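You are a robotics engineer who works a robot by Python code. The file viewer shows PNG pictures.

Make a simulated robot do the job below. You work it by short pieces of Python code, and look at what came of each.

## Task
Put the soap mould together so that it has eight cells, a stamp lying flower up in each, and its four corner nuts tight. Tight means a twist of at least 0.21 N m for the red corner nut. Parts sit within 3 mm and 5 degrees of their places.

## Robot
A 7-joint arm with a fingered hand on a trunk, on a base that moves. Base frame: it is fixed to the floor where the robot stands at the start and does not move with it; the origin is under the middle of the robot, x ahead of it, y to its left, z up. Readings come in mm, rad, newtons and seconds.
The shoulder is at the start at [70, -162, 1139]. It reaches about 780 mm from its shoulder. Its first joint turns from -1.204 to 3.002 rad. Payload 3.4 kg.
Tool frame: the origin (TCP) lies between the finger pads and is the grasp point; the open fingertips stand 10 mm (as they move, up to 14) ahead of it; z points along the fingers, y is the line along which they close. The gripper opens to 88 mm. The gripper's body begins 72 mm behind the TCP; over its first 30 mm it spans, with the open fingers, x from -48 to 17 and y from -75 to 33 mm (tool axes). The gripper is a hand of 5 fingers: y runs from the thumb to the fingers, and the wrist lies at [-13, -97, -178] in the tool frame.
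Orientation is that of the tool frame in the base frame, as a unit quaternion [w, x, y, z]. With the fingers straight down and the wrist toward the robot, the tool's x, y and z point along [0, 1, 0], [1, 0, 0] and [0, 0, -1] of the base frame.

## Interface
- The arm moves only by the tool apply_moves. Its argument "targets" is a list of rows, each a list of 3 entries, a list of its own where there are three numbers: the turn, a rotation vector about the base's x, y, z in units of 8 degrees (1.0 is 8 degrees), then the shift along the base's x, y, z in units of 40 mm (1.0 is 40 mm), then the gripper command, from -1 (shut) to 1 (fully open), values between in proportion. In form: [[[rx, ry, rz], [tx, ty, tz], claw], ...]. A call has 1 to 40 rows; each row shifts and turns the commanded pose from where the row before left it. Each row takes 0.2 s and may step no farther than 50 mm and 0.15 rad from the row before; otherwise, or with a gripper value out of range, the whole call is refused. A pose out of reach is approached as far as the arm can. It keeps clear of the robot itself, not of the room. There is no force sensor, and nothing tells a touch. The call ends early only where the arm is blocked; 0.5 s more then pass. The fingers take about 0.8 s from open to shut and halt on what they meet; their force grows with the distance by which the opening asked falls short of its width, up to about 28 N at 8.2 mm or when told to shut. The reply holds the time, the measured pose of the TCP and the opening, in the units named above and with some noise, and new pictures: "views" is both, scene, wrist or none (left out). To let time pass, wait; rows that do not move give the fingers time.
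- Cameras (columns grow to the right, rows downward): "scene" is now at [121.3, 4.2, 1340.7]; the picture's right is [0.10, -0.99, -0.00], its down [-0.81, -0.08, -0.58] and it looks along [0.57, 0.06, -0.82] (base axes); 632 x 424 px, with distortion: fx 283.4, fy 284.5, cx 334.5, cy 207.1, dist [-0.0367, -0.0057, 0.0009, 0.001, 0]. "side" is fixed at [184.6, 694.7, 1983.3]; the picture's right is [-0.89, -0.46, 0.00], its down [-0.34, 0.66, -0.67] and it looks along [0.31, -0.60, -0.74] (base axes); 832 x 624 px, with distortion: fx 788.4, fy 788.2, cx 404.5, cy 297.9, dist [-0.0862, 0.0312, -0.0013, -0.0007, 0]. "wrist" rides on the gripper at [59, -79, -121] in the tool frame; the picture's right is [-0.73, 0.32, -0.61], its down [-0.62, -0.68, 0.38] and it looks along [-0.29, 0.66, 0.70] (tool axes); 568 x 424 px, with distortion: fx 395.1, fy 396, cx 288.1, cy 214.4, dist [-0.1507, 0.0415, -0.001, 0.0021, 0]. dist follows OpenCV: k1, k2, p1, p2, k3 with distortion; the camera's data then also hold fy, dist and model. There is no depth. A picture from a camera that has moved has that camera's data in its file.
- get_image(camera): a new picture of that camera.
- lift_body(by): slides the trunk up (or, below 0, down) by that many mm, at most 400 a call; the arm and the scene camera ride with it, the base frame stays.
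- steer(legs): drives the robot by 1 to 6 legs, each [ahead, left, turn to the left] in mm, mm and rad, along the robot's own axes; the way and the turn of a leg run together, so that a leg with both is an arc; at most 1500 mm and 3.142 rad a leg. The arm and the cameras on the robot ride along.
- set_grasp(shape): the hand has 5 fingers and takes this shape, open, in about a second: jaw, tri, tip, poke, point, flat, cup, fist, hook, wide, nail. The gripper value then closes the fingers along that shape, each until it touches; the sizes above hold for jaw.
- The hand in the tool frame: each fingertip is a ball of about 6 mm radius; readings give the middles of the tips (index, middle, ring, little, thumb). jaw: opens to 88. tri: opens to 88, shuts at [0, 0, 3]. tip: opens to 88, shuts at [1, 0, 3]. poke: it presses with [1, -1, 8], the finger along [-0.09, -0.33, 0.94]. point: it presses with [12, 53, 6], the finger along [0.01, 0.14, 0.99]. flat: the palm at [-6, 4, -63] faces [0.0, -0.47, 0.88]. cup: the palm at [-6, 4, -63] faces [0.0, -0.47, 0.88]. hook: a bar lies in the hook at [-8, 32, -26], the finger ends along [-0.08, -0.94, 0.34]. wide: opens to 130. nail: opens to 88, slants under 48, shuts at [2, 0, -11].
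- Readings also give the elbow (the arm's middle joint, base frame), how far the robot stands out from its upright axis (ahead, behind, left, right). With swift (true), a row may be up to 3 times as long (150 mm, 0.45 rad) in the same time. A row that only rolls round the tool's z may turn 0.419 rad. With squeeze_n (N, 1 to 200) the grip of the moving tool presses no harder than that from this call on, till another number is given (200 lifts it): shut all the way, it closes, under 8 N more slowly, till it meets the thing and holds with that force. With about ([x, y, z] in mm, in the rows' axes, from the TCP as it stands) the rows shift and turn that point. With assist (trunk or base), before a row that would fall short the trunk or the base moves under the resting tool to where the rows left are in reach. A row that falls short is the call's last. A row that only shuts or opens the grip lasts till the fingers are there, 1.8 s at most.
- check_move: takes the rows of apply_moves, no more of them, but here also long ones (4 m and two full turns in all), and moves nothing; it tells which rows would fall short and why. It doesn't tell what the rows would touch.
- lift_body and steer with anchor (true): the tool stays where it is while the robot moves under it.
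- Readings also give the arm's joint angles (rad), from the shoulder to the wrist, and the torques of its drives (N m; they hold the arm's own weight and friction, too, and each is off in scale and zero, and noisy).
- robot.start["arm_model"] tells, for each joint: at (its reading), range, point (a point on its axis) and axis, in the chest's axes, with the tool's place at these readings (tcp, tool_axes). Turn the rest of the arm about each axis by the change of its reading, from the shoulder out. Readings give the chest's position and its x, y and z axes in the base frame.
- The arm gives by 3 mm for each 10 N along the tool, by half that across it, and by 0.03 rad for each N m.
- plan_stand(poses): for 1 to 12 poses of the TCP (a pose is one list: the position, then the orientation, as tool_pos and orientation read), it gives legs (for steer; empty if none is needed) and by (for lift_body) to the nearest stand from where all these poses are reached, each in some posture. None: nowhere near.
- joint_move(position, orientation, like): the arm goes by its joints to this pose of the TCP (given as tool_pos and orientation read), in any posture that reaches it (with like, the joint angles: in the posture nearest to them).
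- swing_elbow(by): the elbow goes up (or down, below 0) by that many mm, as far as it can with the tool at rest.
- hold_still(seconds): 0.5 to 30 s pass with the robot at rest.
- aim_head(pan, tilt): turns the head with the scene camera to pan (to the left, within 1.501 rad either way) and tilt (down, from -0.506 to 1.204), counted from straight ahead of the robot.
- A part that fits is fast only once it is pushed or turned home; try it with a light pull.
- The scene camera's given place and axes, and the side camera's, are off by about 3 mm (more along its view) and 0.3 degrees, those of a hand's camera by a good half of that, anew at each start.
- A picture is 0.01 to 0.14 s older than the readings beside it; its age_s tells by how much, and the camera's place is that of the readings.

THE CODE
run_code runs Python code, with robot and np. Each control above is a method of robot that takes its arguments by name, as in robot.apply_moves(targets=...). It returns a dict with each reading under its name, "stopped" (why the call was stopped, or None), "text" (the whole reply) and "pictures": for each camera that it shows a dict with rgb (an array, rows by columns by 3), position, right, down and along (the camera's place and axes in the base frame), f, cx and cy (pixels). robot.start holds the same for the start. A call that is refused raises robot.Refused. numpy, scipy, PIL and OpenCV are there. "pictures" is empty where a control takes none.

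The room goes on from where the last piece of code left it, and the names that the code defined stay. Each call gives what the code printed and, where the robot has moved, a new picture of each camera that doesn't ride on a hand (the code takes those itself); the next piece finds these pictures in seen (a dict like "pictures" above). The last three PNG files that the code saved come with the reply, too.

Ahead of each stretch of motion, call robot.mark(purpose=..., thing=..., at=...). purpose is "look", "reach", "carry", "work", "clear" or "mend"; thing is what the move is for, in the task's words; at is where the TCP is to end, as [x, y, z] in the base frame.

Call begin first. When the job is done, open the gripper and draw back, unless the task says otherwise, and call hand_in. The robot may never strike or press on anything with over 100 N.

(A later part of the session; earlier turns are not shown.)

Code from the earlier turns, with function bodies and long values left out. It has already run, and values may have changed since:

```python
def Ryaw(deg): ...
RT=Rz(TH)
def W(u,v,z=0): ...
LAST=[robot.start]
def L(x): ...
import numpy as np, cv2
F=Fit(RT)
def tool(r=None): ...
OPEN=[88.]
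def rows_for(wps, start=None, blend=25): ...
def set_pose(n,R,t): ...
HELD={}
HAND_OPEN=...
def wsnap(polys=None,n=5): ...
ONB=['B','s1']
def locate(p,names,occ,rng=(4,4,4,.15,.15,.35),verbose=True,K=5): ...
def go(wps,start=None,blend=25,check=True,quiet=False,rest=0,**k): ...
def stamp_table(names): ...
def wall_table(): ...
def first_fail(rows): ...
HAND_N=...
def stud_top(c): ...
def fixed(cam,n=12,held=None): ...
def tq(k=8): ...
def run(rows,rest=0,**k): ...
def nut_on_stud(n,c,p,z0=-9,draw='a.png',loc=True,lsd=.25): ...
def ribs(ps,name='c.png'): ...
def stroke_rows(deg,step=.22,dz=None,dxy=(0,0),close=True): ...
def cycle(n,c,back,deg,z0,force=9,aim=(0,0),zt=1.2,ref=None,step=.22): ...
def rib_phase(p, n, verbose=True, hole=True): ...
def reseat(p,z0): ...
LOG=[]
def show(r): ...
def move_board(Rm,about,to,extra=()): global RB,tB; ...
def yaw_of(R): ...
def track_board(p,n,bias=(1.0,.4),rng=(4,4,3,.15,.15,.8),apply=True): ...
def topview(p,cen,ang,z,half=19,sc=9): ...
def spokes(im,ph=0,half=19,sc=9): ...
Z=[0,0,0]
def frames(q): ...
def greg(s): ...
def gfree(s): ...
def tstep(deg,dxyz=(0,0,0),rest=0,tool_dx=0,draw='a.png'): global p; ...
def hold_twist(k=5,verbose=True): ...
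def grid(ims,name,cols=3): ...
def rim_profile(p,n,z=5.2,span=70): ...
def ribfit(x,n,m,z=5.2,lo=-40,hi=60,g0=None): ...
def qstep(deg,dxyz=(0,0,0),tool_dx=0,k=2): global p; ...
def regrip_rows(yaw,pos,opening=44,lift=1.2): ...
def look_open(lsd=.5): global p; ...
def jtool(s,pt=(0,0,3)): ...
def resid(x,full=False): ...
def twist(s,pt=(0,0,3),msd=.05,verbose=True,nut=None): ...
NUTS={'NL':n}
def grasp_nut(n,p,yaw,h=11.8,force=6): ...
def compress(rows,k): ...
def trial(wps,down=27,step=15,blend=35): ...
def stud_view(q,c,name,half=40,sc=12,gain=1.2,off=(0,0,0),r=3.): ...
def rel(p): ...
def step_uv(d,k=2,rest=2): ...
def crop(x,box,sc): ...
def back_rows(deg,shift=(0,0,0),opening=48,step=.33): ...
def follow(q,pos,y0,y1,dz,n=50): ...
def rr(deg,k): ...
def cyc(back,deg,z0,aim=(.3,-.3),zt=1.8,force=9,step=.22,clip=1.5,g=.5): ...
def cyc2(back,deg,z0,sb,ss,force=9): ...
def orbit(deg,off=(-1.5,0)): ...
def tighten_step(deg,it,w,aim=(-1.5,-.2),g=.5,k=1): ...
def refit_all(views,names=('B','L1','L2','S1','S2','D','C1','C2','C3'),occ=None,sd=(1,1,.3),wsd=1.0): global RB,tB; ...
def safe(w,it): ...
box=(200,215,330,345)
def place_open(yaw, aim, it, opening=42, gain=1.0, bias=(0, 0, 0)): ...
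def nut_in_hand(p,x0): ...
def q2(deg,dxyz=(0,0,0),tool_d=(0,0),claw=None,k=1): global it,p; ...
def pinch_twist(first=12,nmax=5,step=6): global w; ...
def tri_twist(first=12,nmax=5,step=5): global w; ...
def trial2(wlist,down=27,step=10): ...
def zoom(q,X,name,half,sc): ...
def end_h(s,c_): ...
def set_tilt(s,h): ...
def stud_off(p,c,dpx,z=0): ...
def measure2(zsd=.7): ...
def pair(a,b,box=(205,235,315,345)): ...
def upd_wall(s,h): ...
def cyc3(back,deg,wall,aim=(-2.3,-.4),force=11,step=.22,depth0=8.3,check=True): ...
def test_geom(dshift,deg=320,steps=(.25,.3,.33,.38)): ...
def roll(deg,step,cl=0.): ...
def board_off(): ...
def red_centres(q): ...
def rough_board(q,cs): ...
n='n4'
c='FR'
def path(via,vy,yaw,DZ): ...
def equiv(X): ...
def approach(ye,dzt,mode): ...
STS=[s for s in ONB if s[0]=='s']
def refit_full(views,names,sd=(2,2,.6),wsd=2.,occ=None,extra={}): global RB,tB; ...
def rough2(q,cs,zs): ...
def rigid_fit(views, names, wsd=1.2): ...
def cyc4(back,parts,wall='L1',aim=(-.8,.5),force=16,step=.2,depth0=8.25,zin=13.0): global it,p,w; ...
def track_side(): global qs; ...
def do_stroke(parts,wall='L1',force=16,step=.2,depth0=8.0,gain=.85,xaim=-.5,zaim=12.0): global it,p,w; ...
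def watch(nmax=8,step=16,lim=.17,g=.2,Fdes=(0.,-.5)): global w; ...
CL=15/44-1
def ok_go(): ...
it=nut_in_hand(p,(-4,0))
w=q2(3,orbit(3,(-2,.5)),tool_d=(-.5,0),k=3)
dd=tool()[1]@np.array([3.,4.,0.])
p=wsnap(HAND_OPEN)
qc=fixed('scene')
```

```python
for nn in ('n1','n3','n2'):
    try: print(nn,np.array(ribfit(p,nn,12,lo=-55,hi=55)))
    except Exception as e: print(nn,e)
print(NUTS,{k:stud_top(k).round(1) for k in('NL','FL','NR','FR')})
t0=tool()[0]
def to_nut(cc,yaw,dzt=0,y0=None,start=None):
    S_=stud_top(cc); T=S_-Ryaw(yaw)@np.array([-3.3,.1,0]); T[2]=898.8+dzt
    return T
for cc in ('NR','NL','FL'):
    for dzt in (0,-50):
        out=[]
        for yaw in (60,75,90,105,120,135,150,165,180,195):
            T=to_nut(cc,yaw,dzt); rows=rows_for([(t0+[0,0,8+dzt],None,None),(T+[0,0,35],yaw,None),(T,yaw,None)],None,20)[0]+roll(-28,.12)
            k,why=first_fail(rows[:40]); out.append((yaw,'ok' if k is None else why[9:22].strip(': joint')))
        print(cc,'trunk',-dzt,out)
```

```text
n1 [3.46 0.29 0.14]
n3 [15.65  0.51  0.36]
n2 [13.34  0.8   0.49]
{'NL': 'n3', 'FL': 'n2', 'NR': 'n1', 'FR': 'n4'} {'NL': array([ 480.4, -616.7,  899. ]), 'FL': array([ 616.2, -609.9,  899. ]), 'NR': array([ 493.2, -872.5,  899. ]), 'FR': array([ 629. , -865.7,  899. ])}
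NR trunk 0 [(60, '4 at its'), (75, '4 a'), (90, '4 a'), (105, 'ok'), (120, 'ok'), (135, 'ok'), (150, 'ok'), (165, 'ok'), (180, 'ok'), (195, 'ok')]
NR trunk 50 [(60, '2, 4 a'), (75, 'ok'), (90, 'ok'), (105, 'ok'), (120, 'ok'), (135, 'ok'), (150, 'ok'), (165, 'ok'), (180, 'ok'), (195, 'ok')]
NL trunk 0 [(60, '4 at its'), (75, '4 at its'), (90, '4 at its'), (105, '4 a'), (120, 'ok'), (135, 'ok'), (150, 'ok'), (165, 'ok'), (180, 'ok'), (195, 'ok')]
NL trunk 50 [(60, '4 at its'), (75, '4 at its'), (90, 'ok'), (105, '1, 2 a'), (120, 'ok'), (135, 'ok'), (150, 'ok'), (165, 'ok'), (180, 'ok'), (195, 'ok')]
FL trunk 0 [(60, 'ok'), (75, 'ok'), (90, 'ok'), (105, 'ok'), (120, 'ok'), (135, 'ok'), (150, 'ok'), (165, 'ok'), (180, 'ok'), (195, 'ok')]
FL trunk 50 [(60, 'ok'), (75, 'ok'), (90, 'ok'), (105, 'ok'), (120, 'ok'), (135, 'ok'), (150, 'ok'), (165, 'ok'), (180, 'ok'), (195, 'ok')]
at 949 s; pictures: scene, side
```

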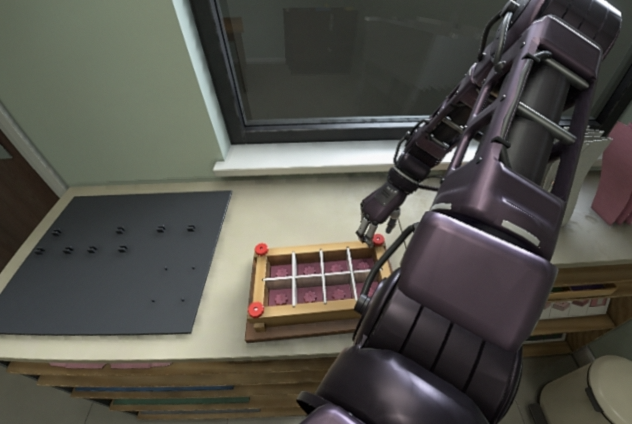

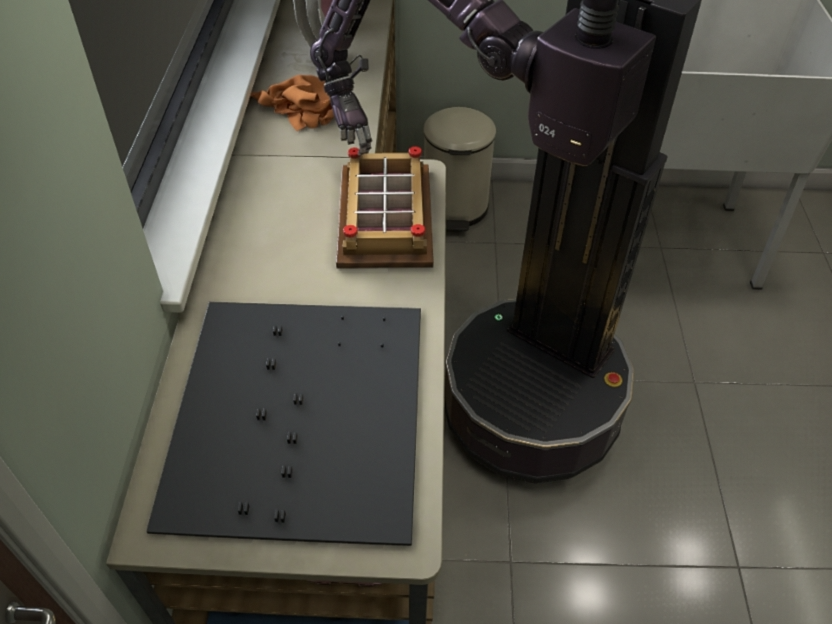

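```python
def hover_at(cc,yaw,up=24,via=None):
    global n,c,p,it,PHS
    c=cc; n=NUTS[cc]; T=to_nut(cc,yaw); t0=tool()[0]
    robot.mark(purpose='reach',thing='corner nut',at=L(W(*T)))
    wps=([(np.r_[t0[:2],max(t0[2],925.)],None,42,15)] if t0[2]<920 else [])+[((t0+T)/2*[1,1,0]+[0,0,934],(yaw_of(tool()[1])%360+yaw)/2,42),(T+[0,0,up],yaw,42)]
    r=go(wps,blend=25,rest=2); assert not r['stopped'] and 'out of reach' not in r['text']
    p=wsnap(HAND_OPEN); d,it=nut_on_stud(n,c,p,z0=-12.4,draw='b.png',lsd=.6); PHS=ribfit(p,n,12,lo=-55,hi=55); print('ribs',np.array(PHS)); twist(r)
def down_at(yaw,aim=(-3.3,.1,11.8)):
    global it
    t0,R0=tool(); nutp=t0+R0@it; T=nutp-Ryaw(yaw)@np.array(aim)
    r=go([(T+[0,0,9],yaw,42,12),(T,yaw,42,7)],blend=3,rest=2); it=look_open(); twist(r)
hover_at('NR',117.5)
```

```text
t 950.5 stop None tcp(uv) [ 491.89 -871.67  922.8 ] rpy [ -0.46   0.1  117.72] gap 40.1 base [ 135.17 -780.99] 54.71 chest z 1187.0
   q [0.262, 2.258, -1.552, 2.334, 0.119, 0.487, 0.443] tq [-0.58, 6.13, 1.08, 0.0, 0.07, 0.41, 0.04] elbow [  497.33 -1005.96  1358.3 ]
locate [151, 151, 151, 150, 150] n=377 med 0.38 inl 0.69 [-0.65 -1.13 -0.1  -0.03 -0.02 -0.16] sd [0.24 0.19 0.22]
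   nut [59, 59, 59, 59, 59] n=101 med 0.31 off tip [  0.57   0.78 -12.7 ] sd [0.09 0.38 0.51] in tool [-3.12  0.92 37.45] vtool [ 491.18 -873.91  923.76]
ribs [6.93 0.34 0.16]
   t 950.5 F [ 0.4 -0.5 -0.8] M [-0.02  0.02] TWIST -0.02 +- 0.04 res [-0.8 -1.4  0.2 -1.3  0.   0.9  0.1] gap 40.1
at 951 s; pictures: scene, side, b.png
```

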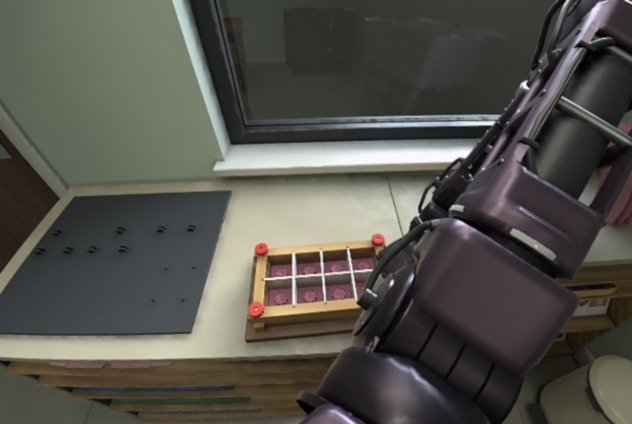

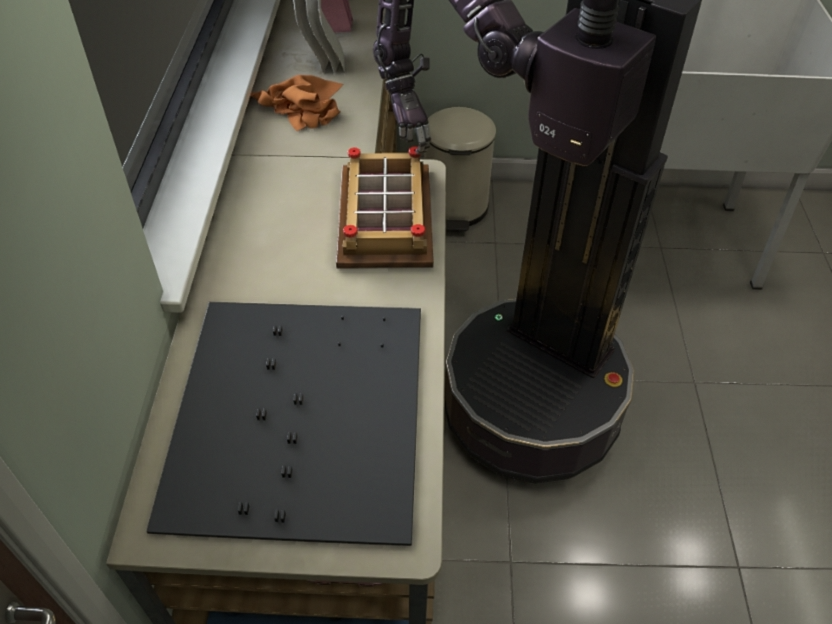

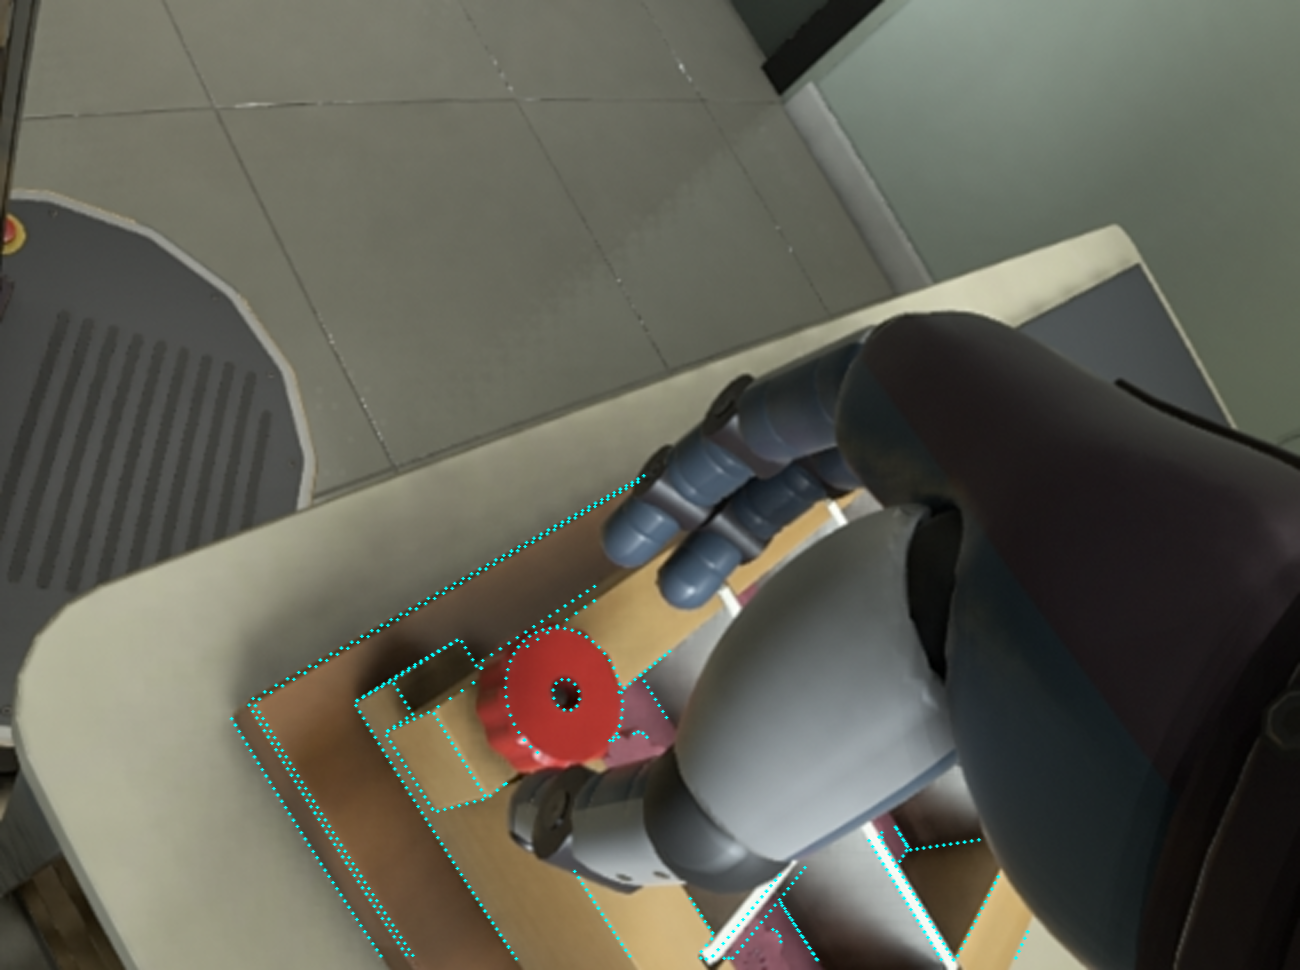

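```python
it=it-[0,0,.3]
down_at(119.5)
```

```text
t 951.8 stop None tcp(uv) [ 488.99 -871.97  897.8 ] rpy [  0.36  -0.05 119.  ] gap 40.7 base [ 135.17 -780.99] 54.71 chest z 1187.1
   q [0.253, 2.159, -1.566, 2.292, 0.103, 0.445, 0.422] tq [0.02, 6.29, 0.48, -0.45, -0.05, 0.02, 0.02] elbow [  516.58 -1004.49  1329.8 ]
locate [123, 123, 123, 123, 122] n=322 med 0.36 inl 0.67 [ 0.65  0.36 -0.74 -0.23 -0.02  0.12] sd [0.25 0.19 0.2 ]
   nut [36, 36, 36, 36, 36] n=72 med 0.34 off tip [  0.2    0.59 -11.8 ] sd [0.11 0.41 0.54] in tool [-4.8  -0.83  9.22] vtool [ 488.88 -873.42  896.48]
   ribs open [7.3  0.32 0.3 ]
   t 951.8 F [ 0.4 -1.3  3.1] M [-0.02 -0.  ] TWIST 0.02 +- 0.04 res [ 1.7 -0.7 -1.  -0.8  0.1  0.6 -0.1] gap 40.7
at 952 s; pictures: scene, side
```

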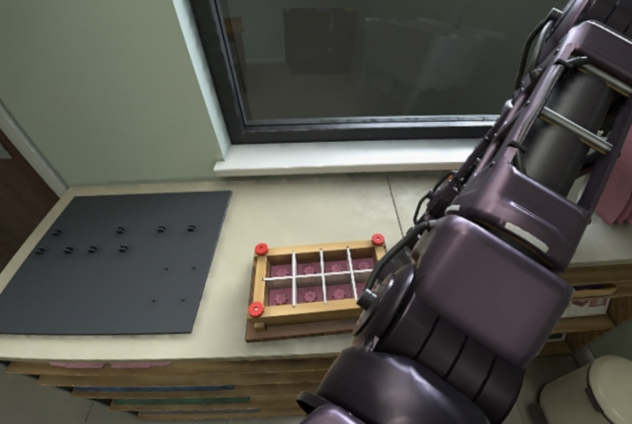

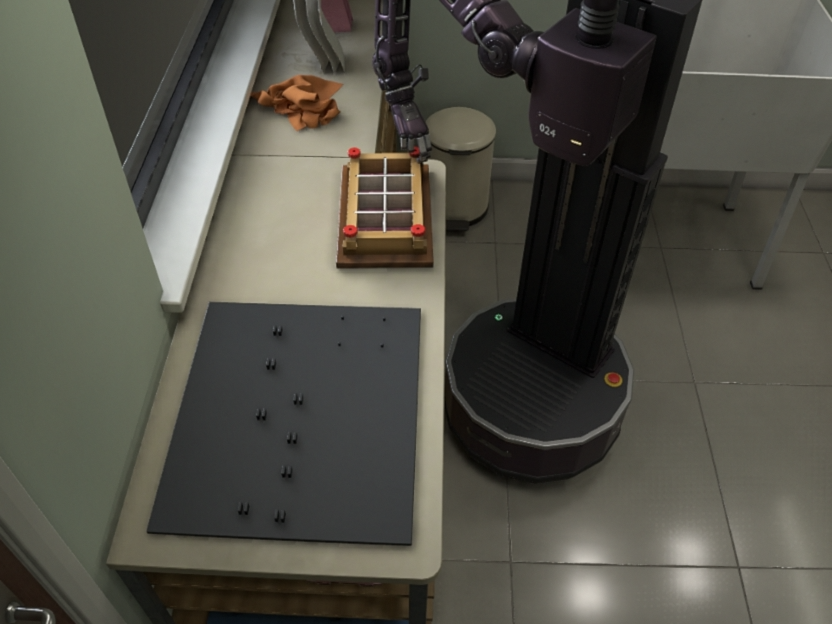

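```python
robot.mark(purpose='work',thing='corner nut',at=L(W(*tool()[0])))
dd=tool()[1]@np.array([-1.5,-.8,-2.9])
r=run([[Z,(RT@dd/40).tolist(),36/44-1]],rest=1)
it=look_open(); twist(LAST[0])
```

```text
t 952.7 stop None tcp(uv) [ 491.29 -872.94  900.3 ] rpy [  0.36   0.2  119.16] gap 34.5 base [ 135.13 -781.08] 54.71 chest z 1187.0
   q [0.246, 2.166, -1.555, 2.288, 0.103, 0.452, 0.429] tq [-0.49, 6.83, 1.29, 0.55, 0.11, 0.3, 0.04] elbow [  512.27 -1007.33  1332.1 ]
   tips [[8.2, 24.5, 3.1], [-6.8, 24.7, 2.4]] [0.3, -25.6, 1.9] roll room [0.873, -2.269]
locate [119, 115, 112, 111, 83] n=321 med 0.32 inl 0.69 [-0.42 -0.23 -2.32 -0.27 -0.01  0.14] sd [0.28 0.18 0.21]
   nut [27, 27, 27, 26, 26] n=62 med 0.40 off tip [ -0.2    0.62 -11.8 ] sd [0.12 0.42 0.57] in tool [-3.1   1.73 10.63] vtool [ 491.19 -874.78  897.89]
   ribs open [7.82 0.27 0.25]
   t 952.7 F [-0.1 -0.1 -0.1] M [0.01 0.01] TWIST 0.00 +- 0.04 res [-1.7  0.4  1.   0.5 -0.2 -0.4  0.2] gap 34.5
at 953 s; pictures: scene, side
```

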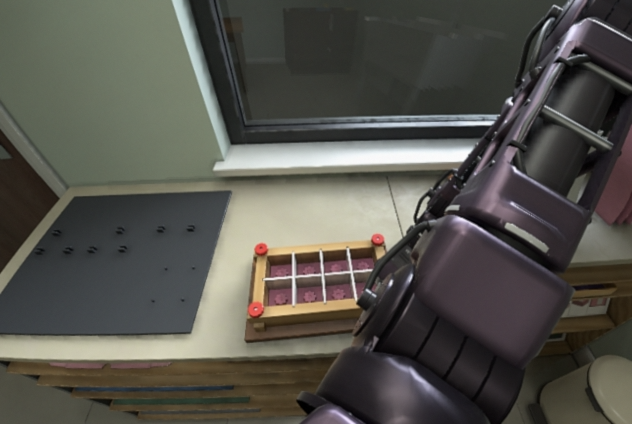

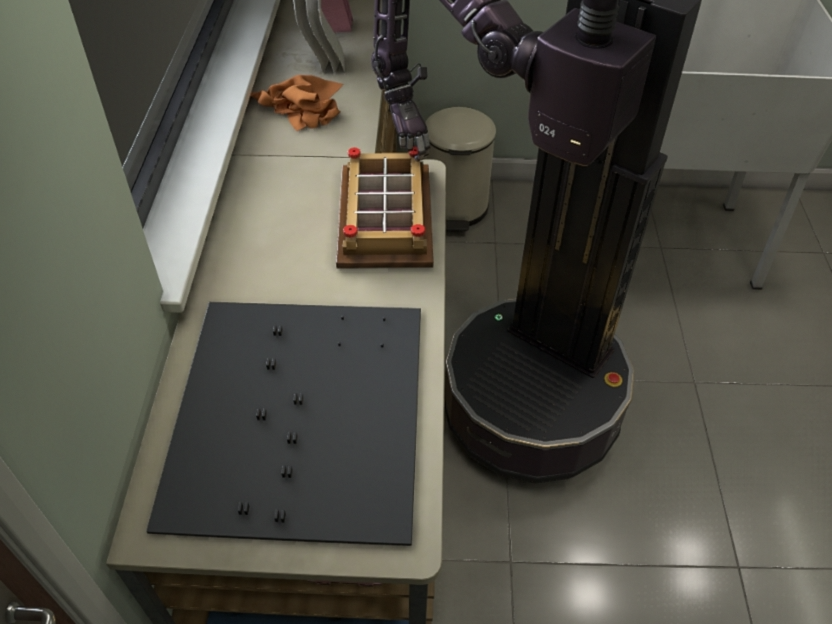

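```python
def ok2():
    f=np.array(LAST[0]['fingertips']); return not(it[0]<-7.5 or it[0]>1 or f[4][0]-it[0]>5.5 or np.linalg.norm(w[:2])>8 or f[1][0]<-11.5 or LAST[0]['finger_gap']<17)
def pinch_seq(shift):
    global p,it,w
    dd=tool()[1]@np.array(shift,float)
    r=run([[Z,(RT@dd/40).tolist(),min(OPEN[0]-3.5,33)/44-1],[Z,Z,CL]],rest=0,squeeze_n=200)
    p=wsnap(HAND_N); it=nut_in_hand(p,(-4,0)); print(it,np.array(ribfit(p,n,12,lo=-55,hi=15))); w=twist(r,nut=it)
    w=q2(12,orbit(12,(-4.7,.5)),tool_d=(-.6,0))
    if ok2(): w=q2(4.5,orbit(4.5,(-5,.5)),tool_d=(-1.2,0),k=1)
    if ok2(): w=q2(3,(0,0,0),tool_d=(-2.0 if it[0]<-3 else -1.,0),k=2)
    cv2.imwrite('a.png',np.clip(255*(crop(p,box,8)/255.)**.7,0,255).astype(np.uint8)[...,::-1])
pinch_seq([-.1,1.8,-.4])
```

```text
t 953.9 stop None tcp(uv) [ 491.12 -873.3   899.1 ] rpy [  0.41   0.3  119.16] gap 20.6 base [ 135.13 -781.08] 54.71 chest z 1186.1
   q [0.243, 2.169, -1.548, 2.295, 0.101, 0.447, 0.433] tq [0.3, 6.72, 2.15, 1.92, 0.47, 0.71, 0.09] elbow [  512.64 -1004.41  1332.  ]
   tips [[6.7, 15.2, 3.2], [-8.3, 16.2, 2.0]] [0.5, -14.5, 2.4] roll room [0.873, -2.269]
[-3.69  1.63 12.47] [11.81  0.21  0.22]
   t 953.9 F [-1.2  2.6 -2.6] M [0.02 0.01] TWIST 0.05 +- 0.04 res [-1.8  0.7  1.4  0.8 -0.6 -0.6  0.5] gap 20.6
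yaw 107.5 twist 0.05 [0.05] F [ 0.8  1.9 -0.2] nut [-4.1  1.3 13.4] rib 16.6 (a 0.05) tips [ 7.7 14.2  2.7] [-8.4 16.8  3. ] [ -0.6 -17.3   1.8] gap 20.5 tcp [ 491.2 -872.2  899.7]
yaw 102.8 twist 0.10 [0.1] F [-0.8  3.1 -1.7] nut [-3.5  0.9 12.9] rib 28.6 (a 0.29) tips [ 7.7 14.2  2.7] [-7.4 16.8  2.7] [ -0.6 -17.3   1.8] gap 20.5 tcp [ 491.4 -871.9  900. ]
yaw 99.9 twist 0.08 [0.11 0.05] F [-2.7  3.5 -0.9] nut [-2.   0.4 12.9] rib 20.4 (a 0.30) tips [ 7.4 14.4  3.5] [-8.  16.9  2.8] [  1.6 -17.    1.6] gap 19.7 tcp [ 492.  -871.9  900.3]
at 957 s; pictures: scene, side, a.png
```

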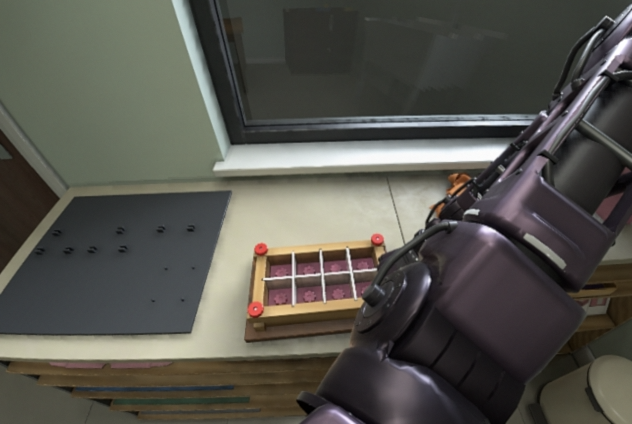

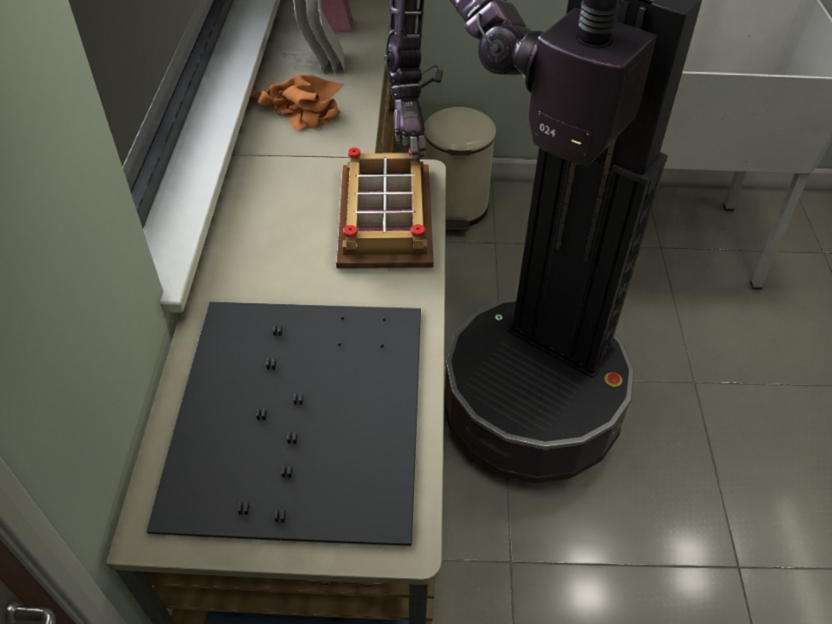

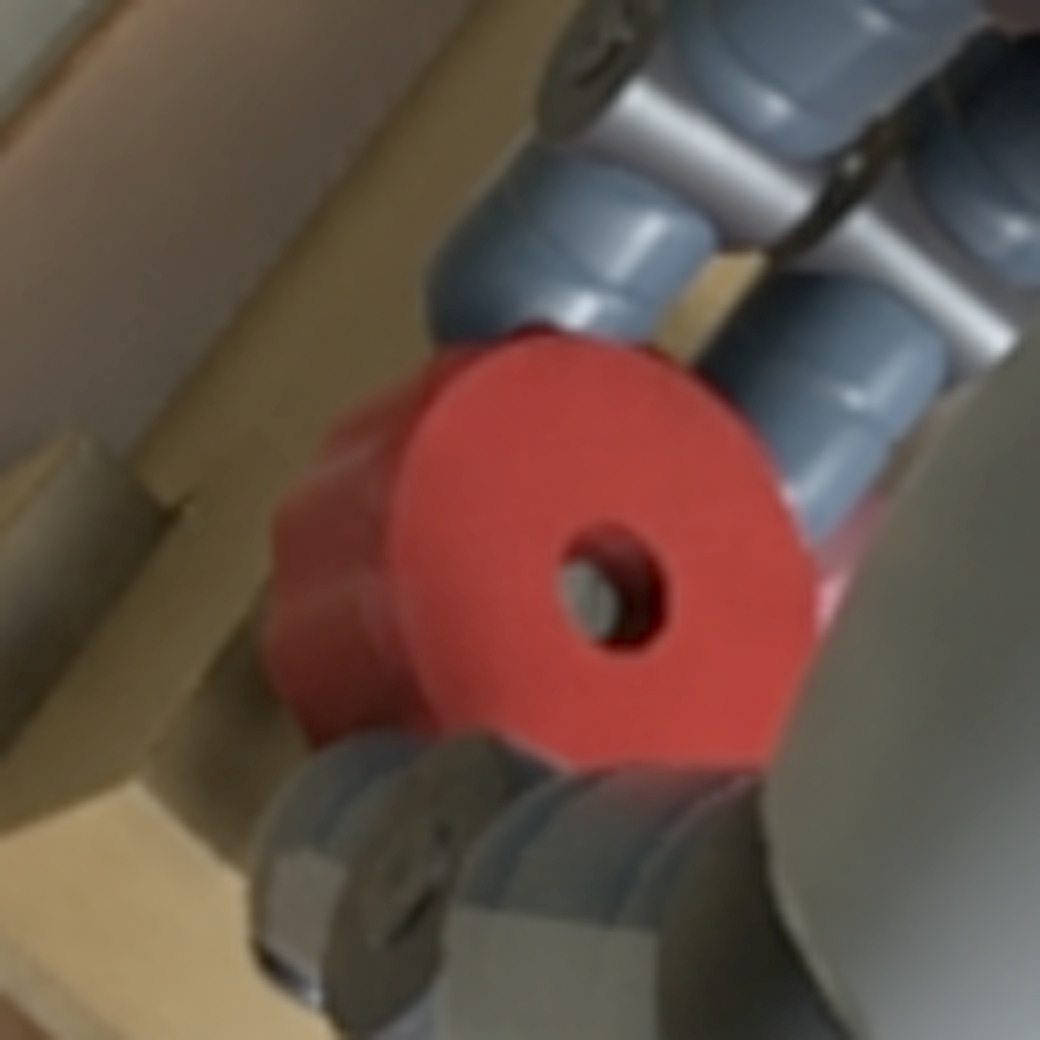

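```python
print([first_fail(roll(-d_,.1)) for d_ in (15,20,25,30,40)])
for i in range(3):
    if first_fail(roll(-9,.1))[0] is not None: print('no room'); break
    w=q2(7,orbit(7,(it[0],.5)),tool_d=(.4 if it[0]>-2.8 else 0,0))
    if not ok2() or w[5]>.17: break
cv2.imwrite('a.png',np.clip(255*(crop(p,box,8)/255.)**.7,0,255).astype(np.uint8)[...,::-1]); print(LAST[0]['joint angles'])
```

```text
[(None, ''), (None, ''), (None, ''), (None, ''), (7, '(row 7: joint 4 at its end (1 is at the shoulder); short by ')]
yaw 92.7 twist 0.08 [0.08] F [-1.9  4.2  1.8] nut [-2.9  1.3 13.6] rib 15.0 (a 0.37) tips [ 6.9 15.5  2.5] [-7.9 17.4  2.7] [  1.2 -16.1   2.2] gap 20.3 tcp [ 491.4 -872.   900. ]
yaw 85.9 twist 0.13 [0.13] F [-3.2  3.9 -3.4] nut [-3.1  1.1 13.9] rib 9.7 (a 0.40) tips [ 6.9 15.5  2.5] [-7.1 16.8  3.1] [ -0.4 -17.    2.8] gap 20.2 tcp [ 491.4 -871.8  900.4]
yaw 78.8 twist 0.10 [0.1] F [-2.6  5.  -2.9] nut [-3.9  0.8 13. ] rib 10.6 (a 0.40) tips [ 7.4 14.7  3.2] [-7.1 16.8  3.1] [ -2.  -16.5   2. ] gap 19.9 tcp [ 491.  -869.9  900. ]
[0.796, 2.302, -1.995, 2.452, 0.489, 0.086, 0.445]
at 959 s; pictures: scene, side, a.png
```

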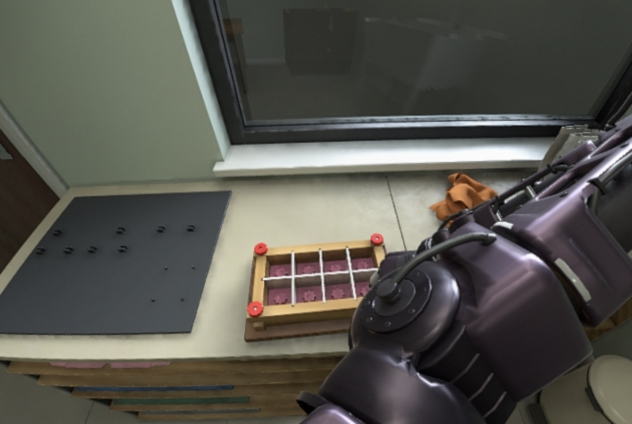

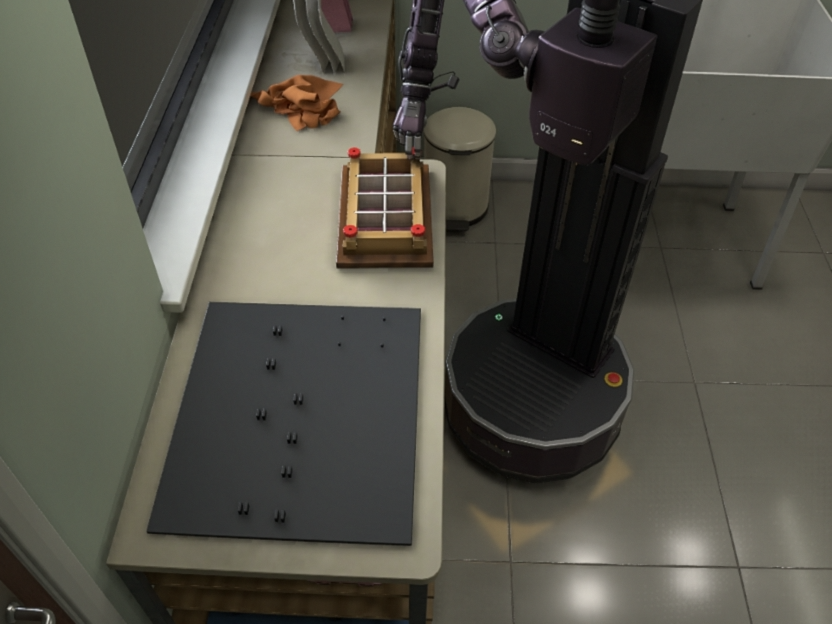

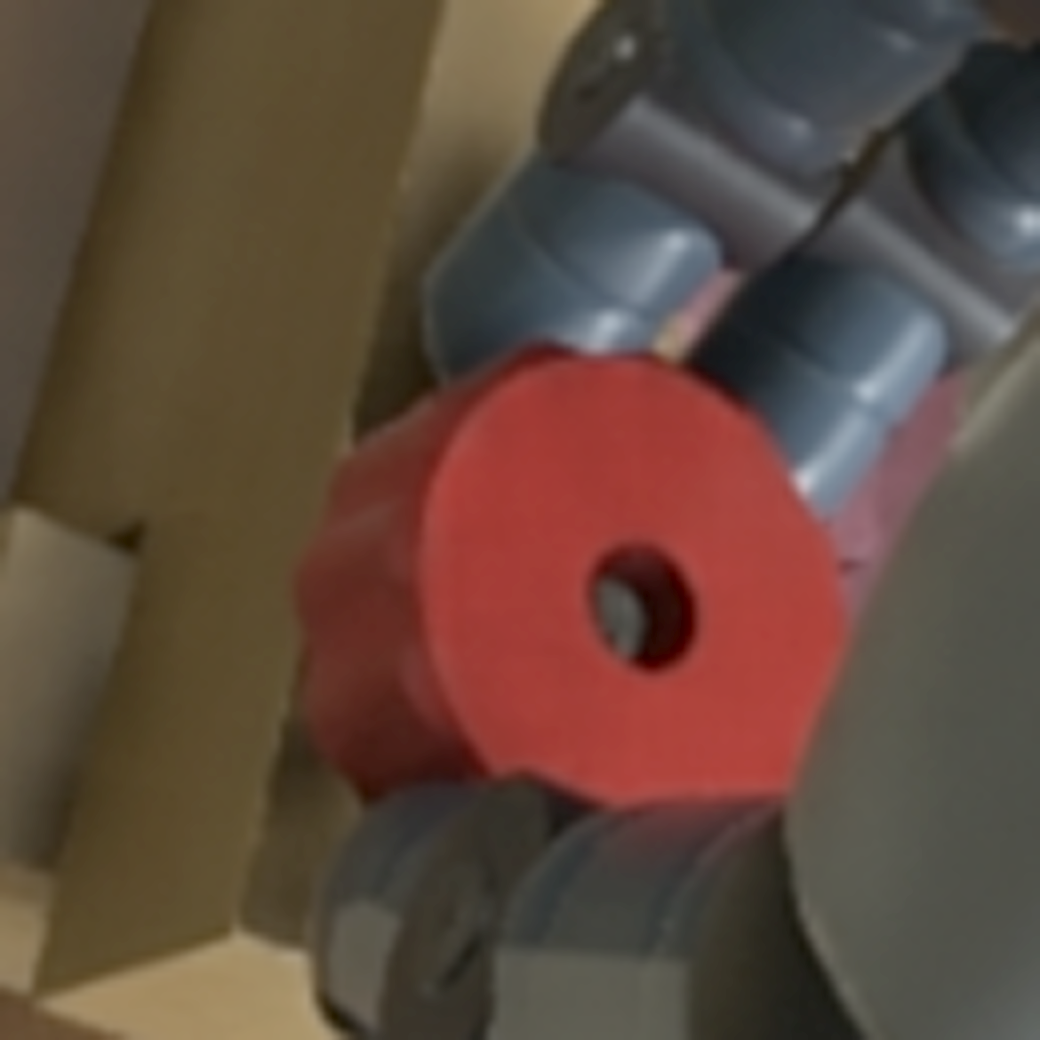

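```python
twist(LAST[0],nut=it); print([first_fail(roll(-d_,.05)) for d_ in (8,11,14,18)])
w=q2(4,orbit(4,(-4.5,.5)),tool_d=(-1.2,0),k=2)
if ok2() and first_fail(roll(-3.5,.1))[0] is None: w=q2(3,(0,0,0),tool_d=(-1.6 if it[0]<-3 else -.9,0),k=3)
cv2.imwrite('a.png',np.clip(255*(crop(p,box,8)/255.)**.7,0,255).astype(np.uint8)[...,::-1]); print(LAST[0]['joint angles']); twist(LAST[0],nut=it)
```

```text
t 959.2 F [-2.6  5.  -2.9] M [ 0.02 -0.  ] TWIST 0.10 +- 0.04 res [-1.4 -0.5  1.   0.6  0.3 -0.5 -0. ] gap 19.9
[(None, ''), (None, ''), (None, ''), (None, '')]
yaw 75.2 twist 0.18 [0.18 0.18] F [-4.   5.3  0.2] nut [-3.   0.2 12.2] rib 8.7 (a 0.44) tips [ 6.7 15.1  2.8] [-6.6 16.   2.2] [ -2.  -16.5   2. ] gap 20.3 tcp [ 491.6 -871.   900.1]
yaw 72.0 twist 0.27 [0.29 0.26 0.26] F [-3.8  5.9 -0.2] nut [-2.  -0.3 11.6] rib 7.8 (a 0.42) tips [ 6.7 15.1  2.8] [-7.  16.   1.9] [ -1.7 -17.3   2.5] gap 20.3 tcp [ 492.2 -871.4  899.1]
[0.908, 2.346, -2.058, 2.478, 0.525, 0.007, 0.464]
   t 962.0 F [-3.5  5.9 -0.6] M [-0.02  0.01] TWIST 0.26 +- 0.05 res [-0.7 -0.4 -0.5 -1.1  0.1  1.  -0. ] gap 20.3
at 962 s; pictures: scene, side, a.png
```

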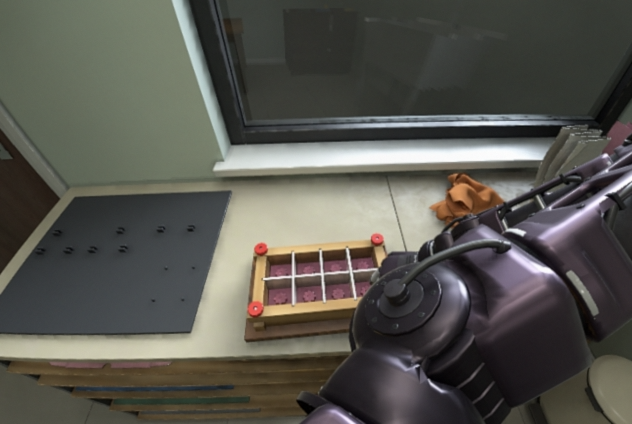

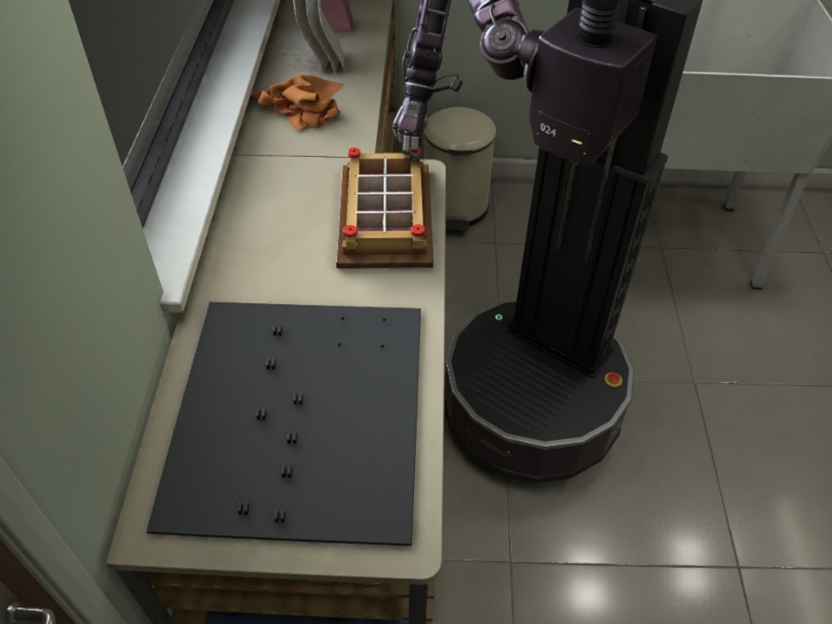

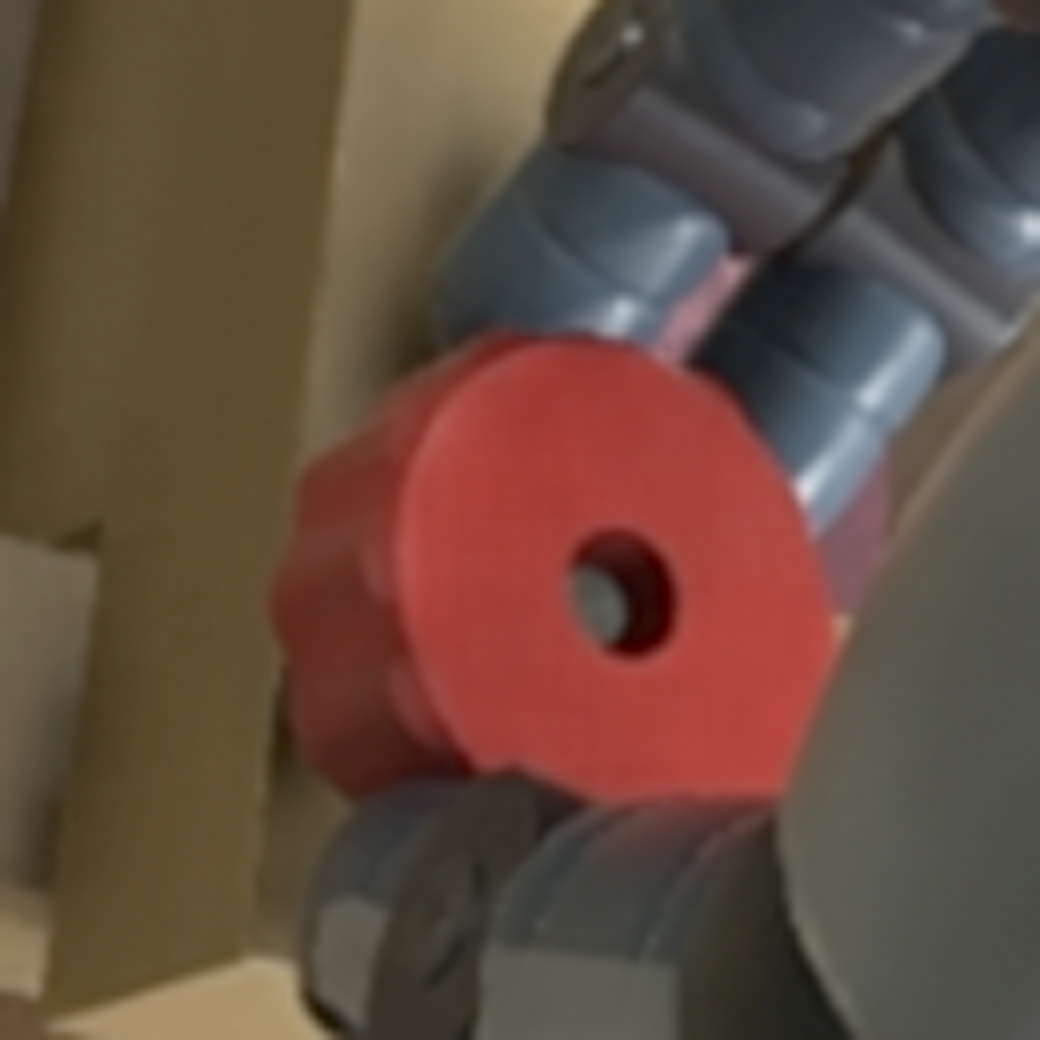

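```python
robot.mark(purpose='clear',thing='corner nut',at=L(W(*(tool()[0]+[0,0,25]))))
r=run([[Z,Z,42/44-1]]); track_side()
it=look_open(); FINAL={'NR':(ribfit(p,n,12,lo=-55,hi=55),yaw_of(tool()[1]),F.G['B.a'])}; print(FINAL)
t0=tool()[0]
for yaw in (130,160,190):
    T=to_nut('NL',yaw)
    for w1 in ([(t0+[0,0,12],84,42,10),(t0+[6,8,30],105,42,15)],[(t0+[0,0,10],92,42,10),(t0+[8,10,30],115,42,15)]):
        wps=w1+[((t0+T)/2*[1,1,0]+[15,0,934],(w1[-1][1]+yaw)/2,42),(T+[0,0,24],yaw,42),(T,yaw,42)]
        rows=rows_for(wps,None,15)[0]; print(yaw,len(rows),first_fail((rows+roll(-60,.15))[:40]))
```

```text
t 963.5 stop None tcp(uv) [ 493.87 -868.85  900.3 ] rpy [ 0.58  0.08 71.67] gap 42.2 base [ 135.17 -780.99] 54.71 chest z 1187.4
   q [0.92, 2.351, -2.061, 2.478, 0.527, 0.0, 0.466] tq [-3.45, 3.73, 1.76, 1.45, 0.01, 0.37, 0.05] elbow [  410.03 -1092.39  1295.6 ]
   tips [[7.0, 27.1, 3.6], [-6.6, 26.8, 3.6]] [-0.2, -28.2, 2.0] roll room [0.0, -3.142]
side track [44.24  2.01 26.83] res 10.64 stud moved [0. 0. 0.]
board off start [-0.2 15.6  0. ] |15.6| turn 7.2
locate [331, 331, 331, 331, 330] n=1105 med 0.33 inl 0.75 [ 0.58 -0.62 -0.64 -0.01 -0.05 -0.08] sd [0.12 0.1  0.15]
   nut [53, 53, 53, 53, 53] n=86 med 0.20 off tip [  0.51   0.36 -11.97] sd [0.28 0.23 0.46] in tool [-0.56 -2.05 12.47] vtool [ 493.98 -869.98  899.52]
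   ribs open [8.54 0.34 0.17]
{'NR': ((np.float64(8.542003048042476), np.float64(0.34021814816691986), np.float64(0.16647190895840452)), np.float64(71.66698238030308), 2.864324604845905)}
130 13 (19, '(row 19: joint 4 at its end (1 is at the shoulder); short by')
130 14 (20, '(row 20: joint 4 at its end (1 is at the shoulder); short by')
160 14 (None, '')
160 14 (None, '')
190 18 (None, '')
190 18 (None, '')
at 964 s; pictures: scene, side
```

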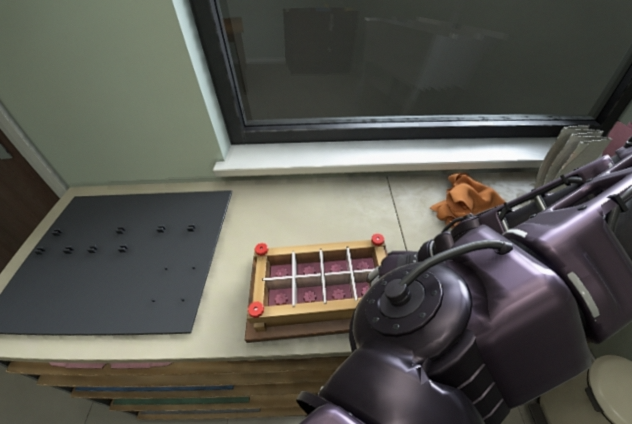

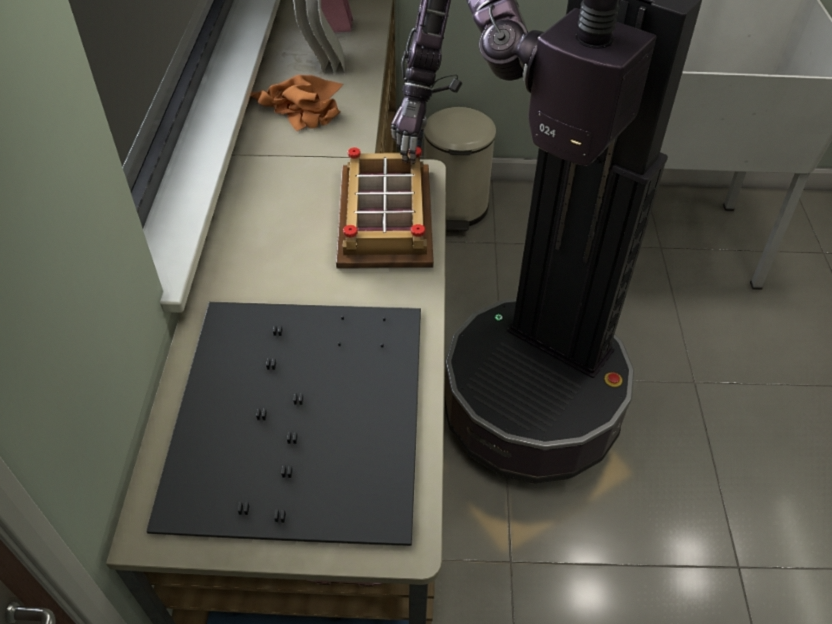

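```python
c='NL'; n=NUTS[c]; yaw=190.; T=to_nut('NL',yaw)
robot.mark(purpose='reach',thing='corner nut',at=L(W(*T)))
wps=[(t0+[0,0,10],88,42,10),(t0+[6,8,30],110,42,15),((t0+T)/2*[1,1,0]+[15,0,934],150,42),(T+[0,0,25],yaw,42)]
r=go(wps,blend=15,rest=2); assert not r['stopped'] and 'out of reach' not in r['text']
p=wsnap(HAND_OPEN); d,it=nut_on_stud(n,c,p,z0=-12.4,draw='b.png',lsd=.6); PHS=ribfit(p,n,12,lo=-55,hi=55); print('ribs',np.array(PHS)); twist(r)
```

```text
t 968.0 stop None tcp(uv) [ 485.17 -619.4   924.1 ] rpy [  -0.15   -0.21 -170.28] gap 41.8 base [ 135.17 -780.99] 54.71 chest z 1188.1
   q [-0.935, 2.496, 0.243, 1.99, -0.332, 0.819, 0.869] tq [10.1, 1.81, 2.06, -0.32, 0.29, 0.22, 0.01] elbow [ 585.2  -743.67 1314.8 ]
locate [169, 169, 168, 168, 55] n=625 med 0.31 inl 0.71 [ 1.07 -1.78 -1.04  0.02 -0.12  0.04] sd [0.22 0.21 0.13]
   nut [57, 57, 57, 57, 57] n=101 med 0.28 off tip [ -0.68   0.56 -13.83] sd [0.33 0.18 0.47] in tool [-5.2   4.93 37.93] vtool [ 485.52 -620.49  923.11]
ribs [17.45  0.27  0.14]
   t 968.0 F [ 0.4 -0.1  0. ] M [ 0.02 -0.03] TWIST -0.01 +- 0.04 res [ 2.5 -0.7 -1.3  1.8  0.1 -1.1 -0.3] gap 41.8
at 968 s; pictures: scene, side, b.png
```

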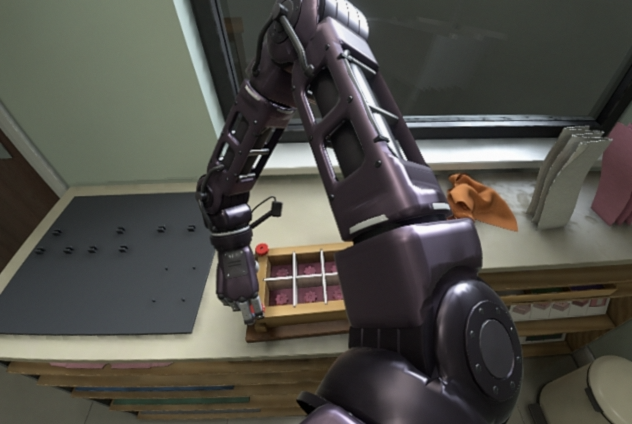

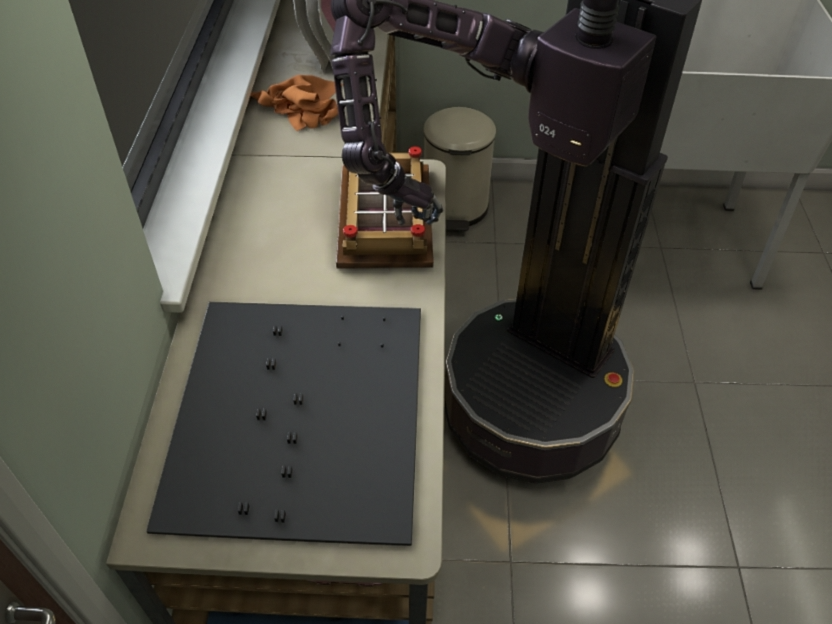

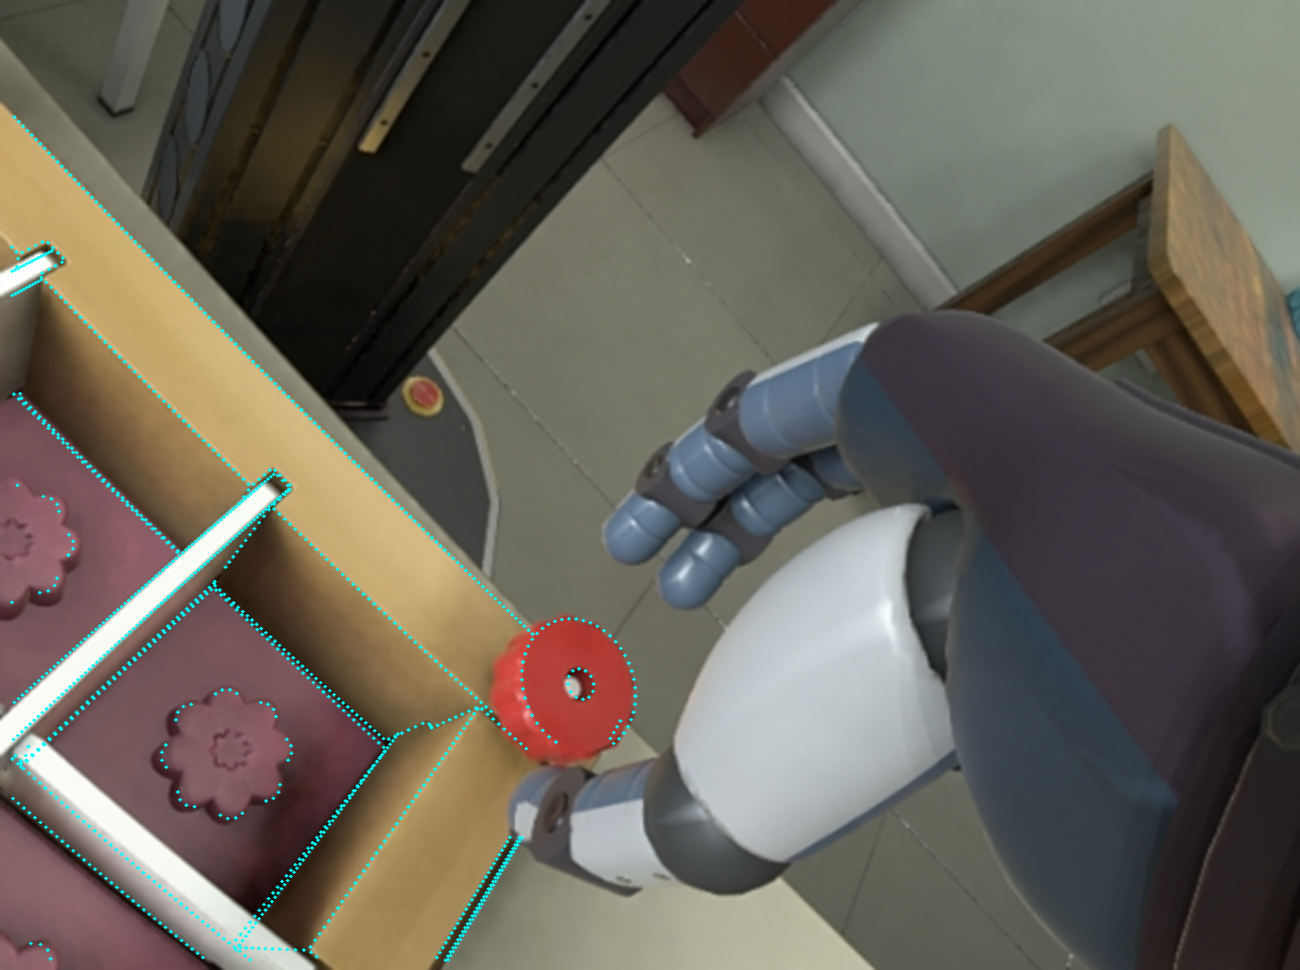

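```python
it=np.array([-4.9,4.4,36.4])
down_at(190.5,aim=(-3.3,.1,12.2))
```

```text
t 969.3 stop None tcp(uv) [ 480.96 -619.42  899.1 ] rpy [  -0.05    0.1  -169.1 ] gap 41.8 base [ 135.17 -780.99] 54.71 chest z 1187.6
   q [-1.044, 2.447, 0.333, 1.977, -0.469, 0.794, 0.96] tq [10.17, 1.3, 2.36, -0.25, 0.45, 0.24, 0.02] elbow [ 596.61 -747.36 1286.9 ]
locate [160, 160, 160, 159, 62] n=645 med 0.34 inl 0.68 [ 1.67 -1.56  0.41  0.09 -0.1   0.  ] sd [0.18 0.18 0.11]
   nut [43, 43, 43, 43, 43] n=73 med 0.24 off tip [ -0.08   0.4  -12.59] sd [0.35 0.19 0.49] in tool [-5.52  0.31 12.24] vtool [ 481.59 -621.71  898.67]
   ribs open [17.06  0.3   0.16]
   t 969.3 F [ 0.3 -0.3 -0.9] M [-0.01 -0.04] TWIST 0.02 +- 0.04 res [ 1.6 -1.4 -1.4  0.7  0.7 -0.6 -0.6] gap 41.8
at 969 s; pictures: scene, side
```

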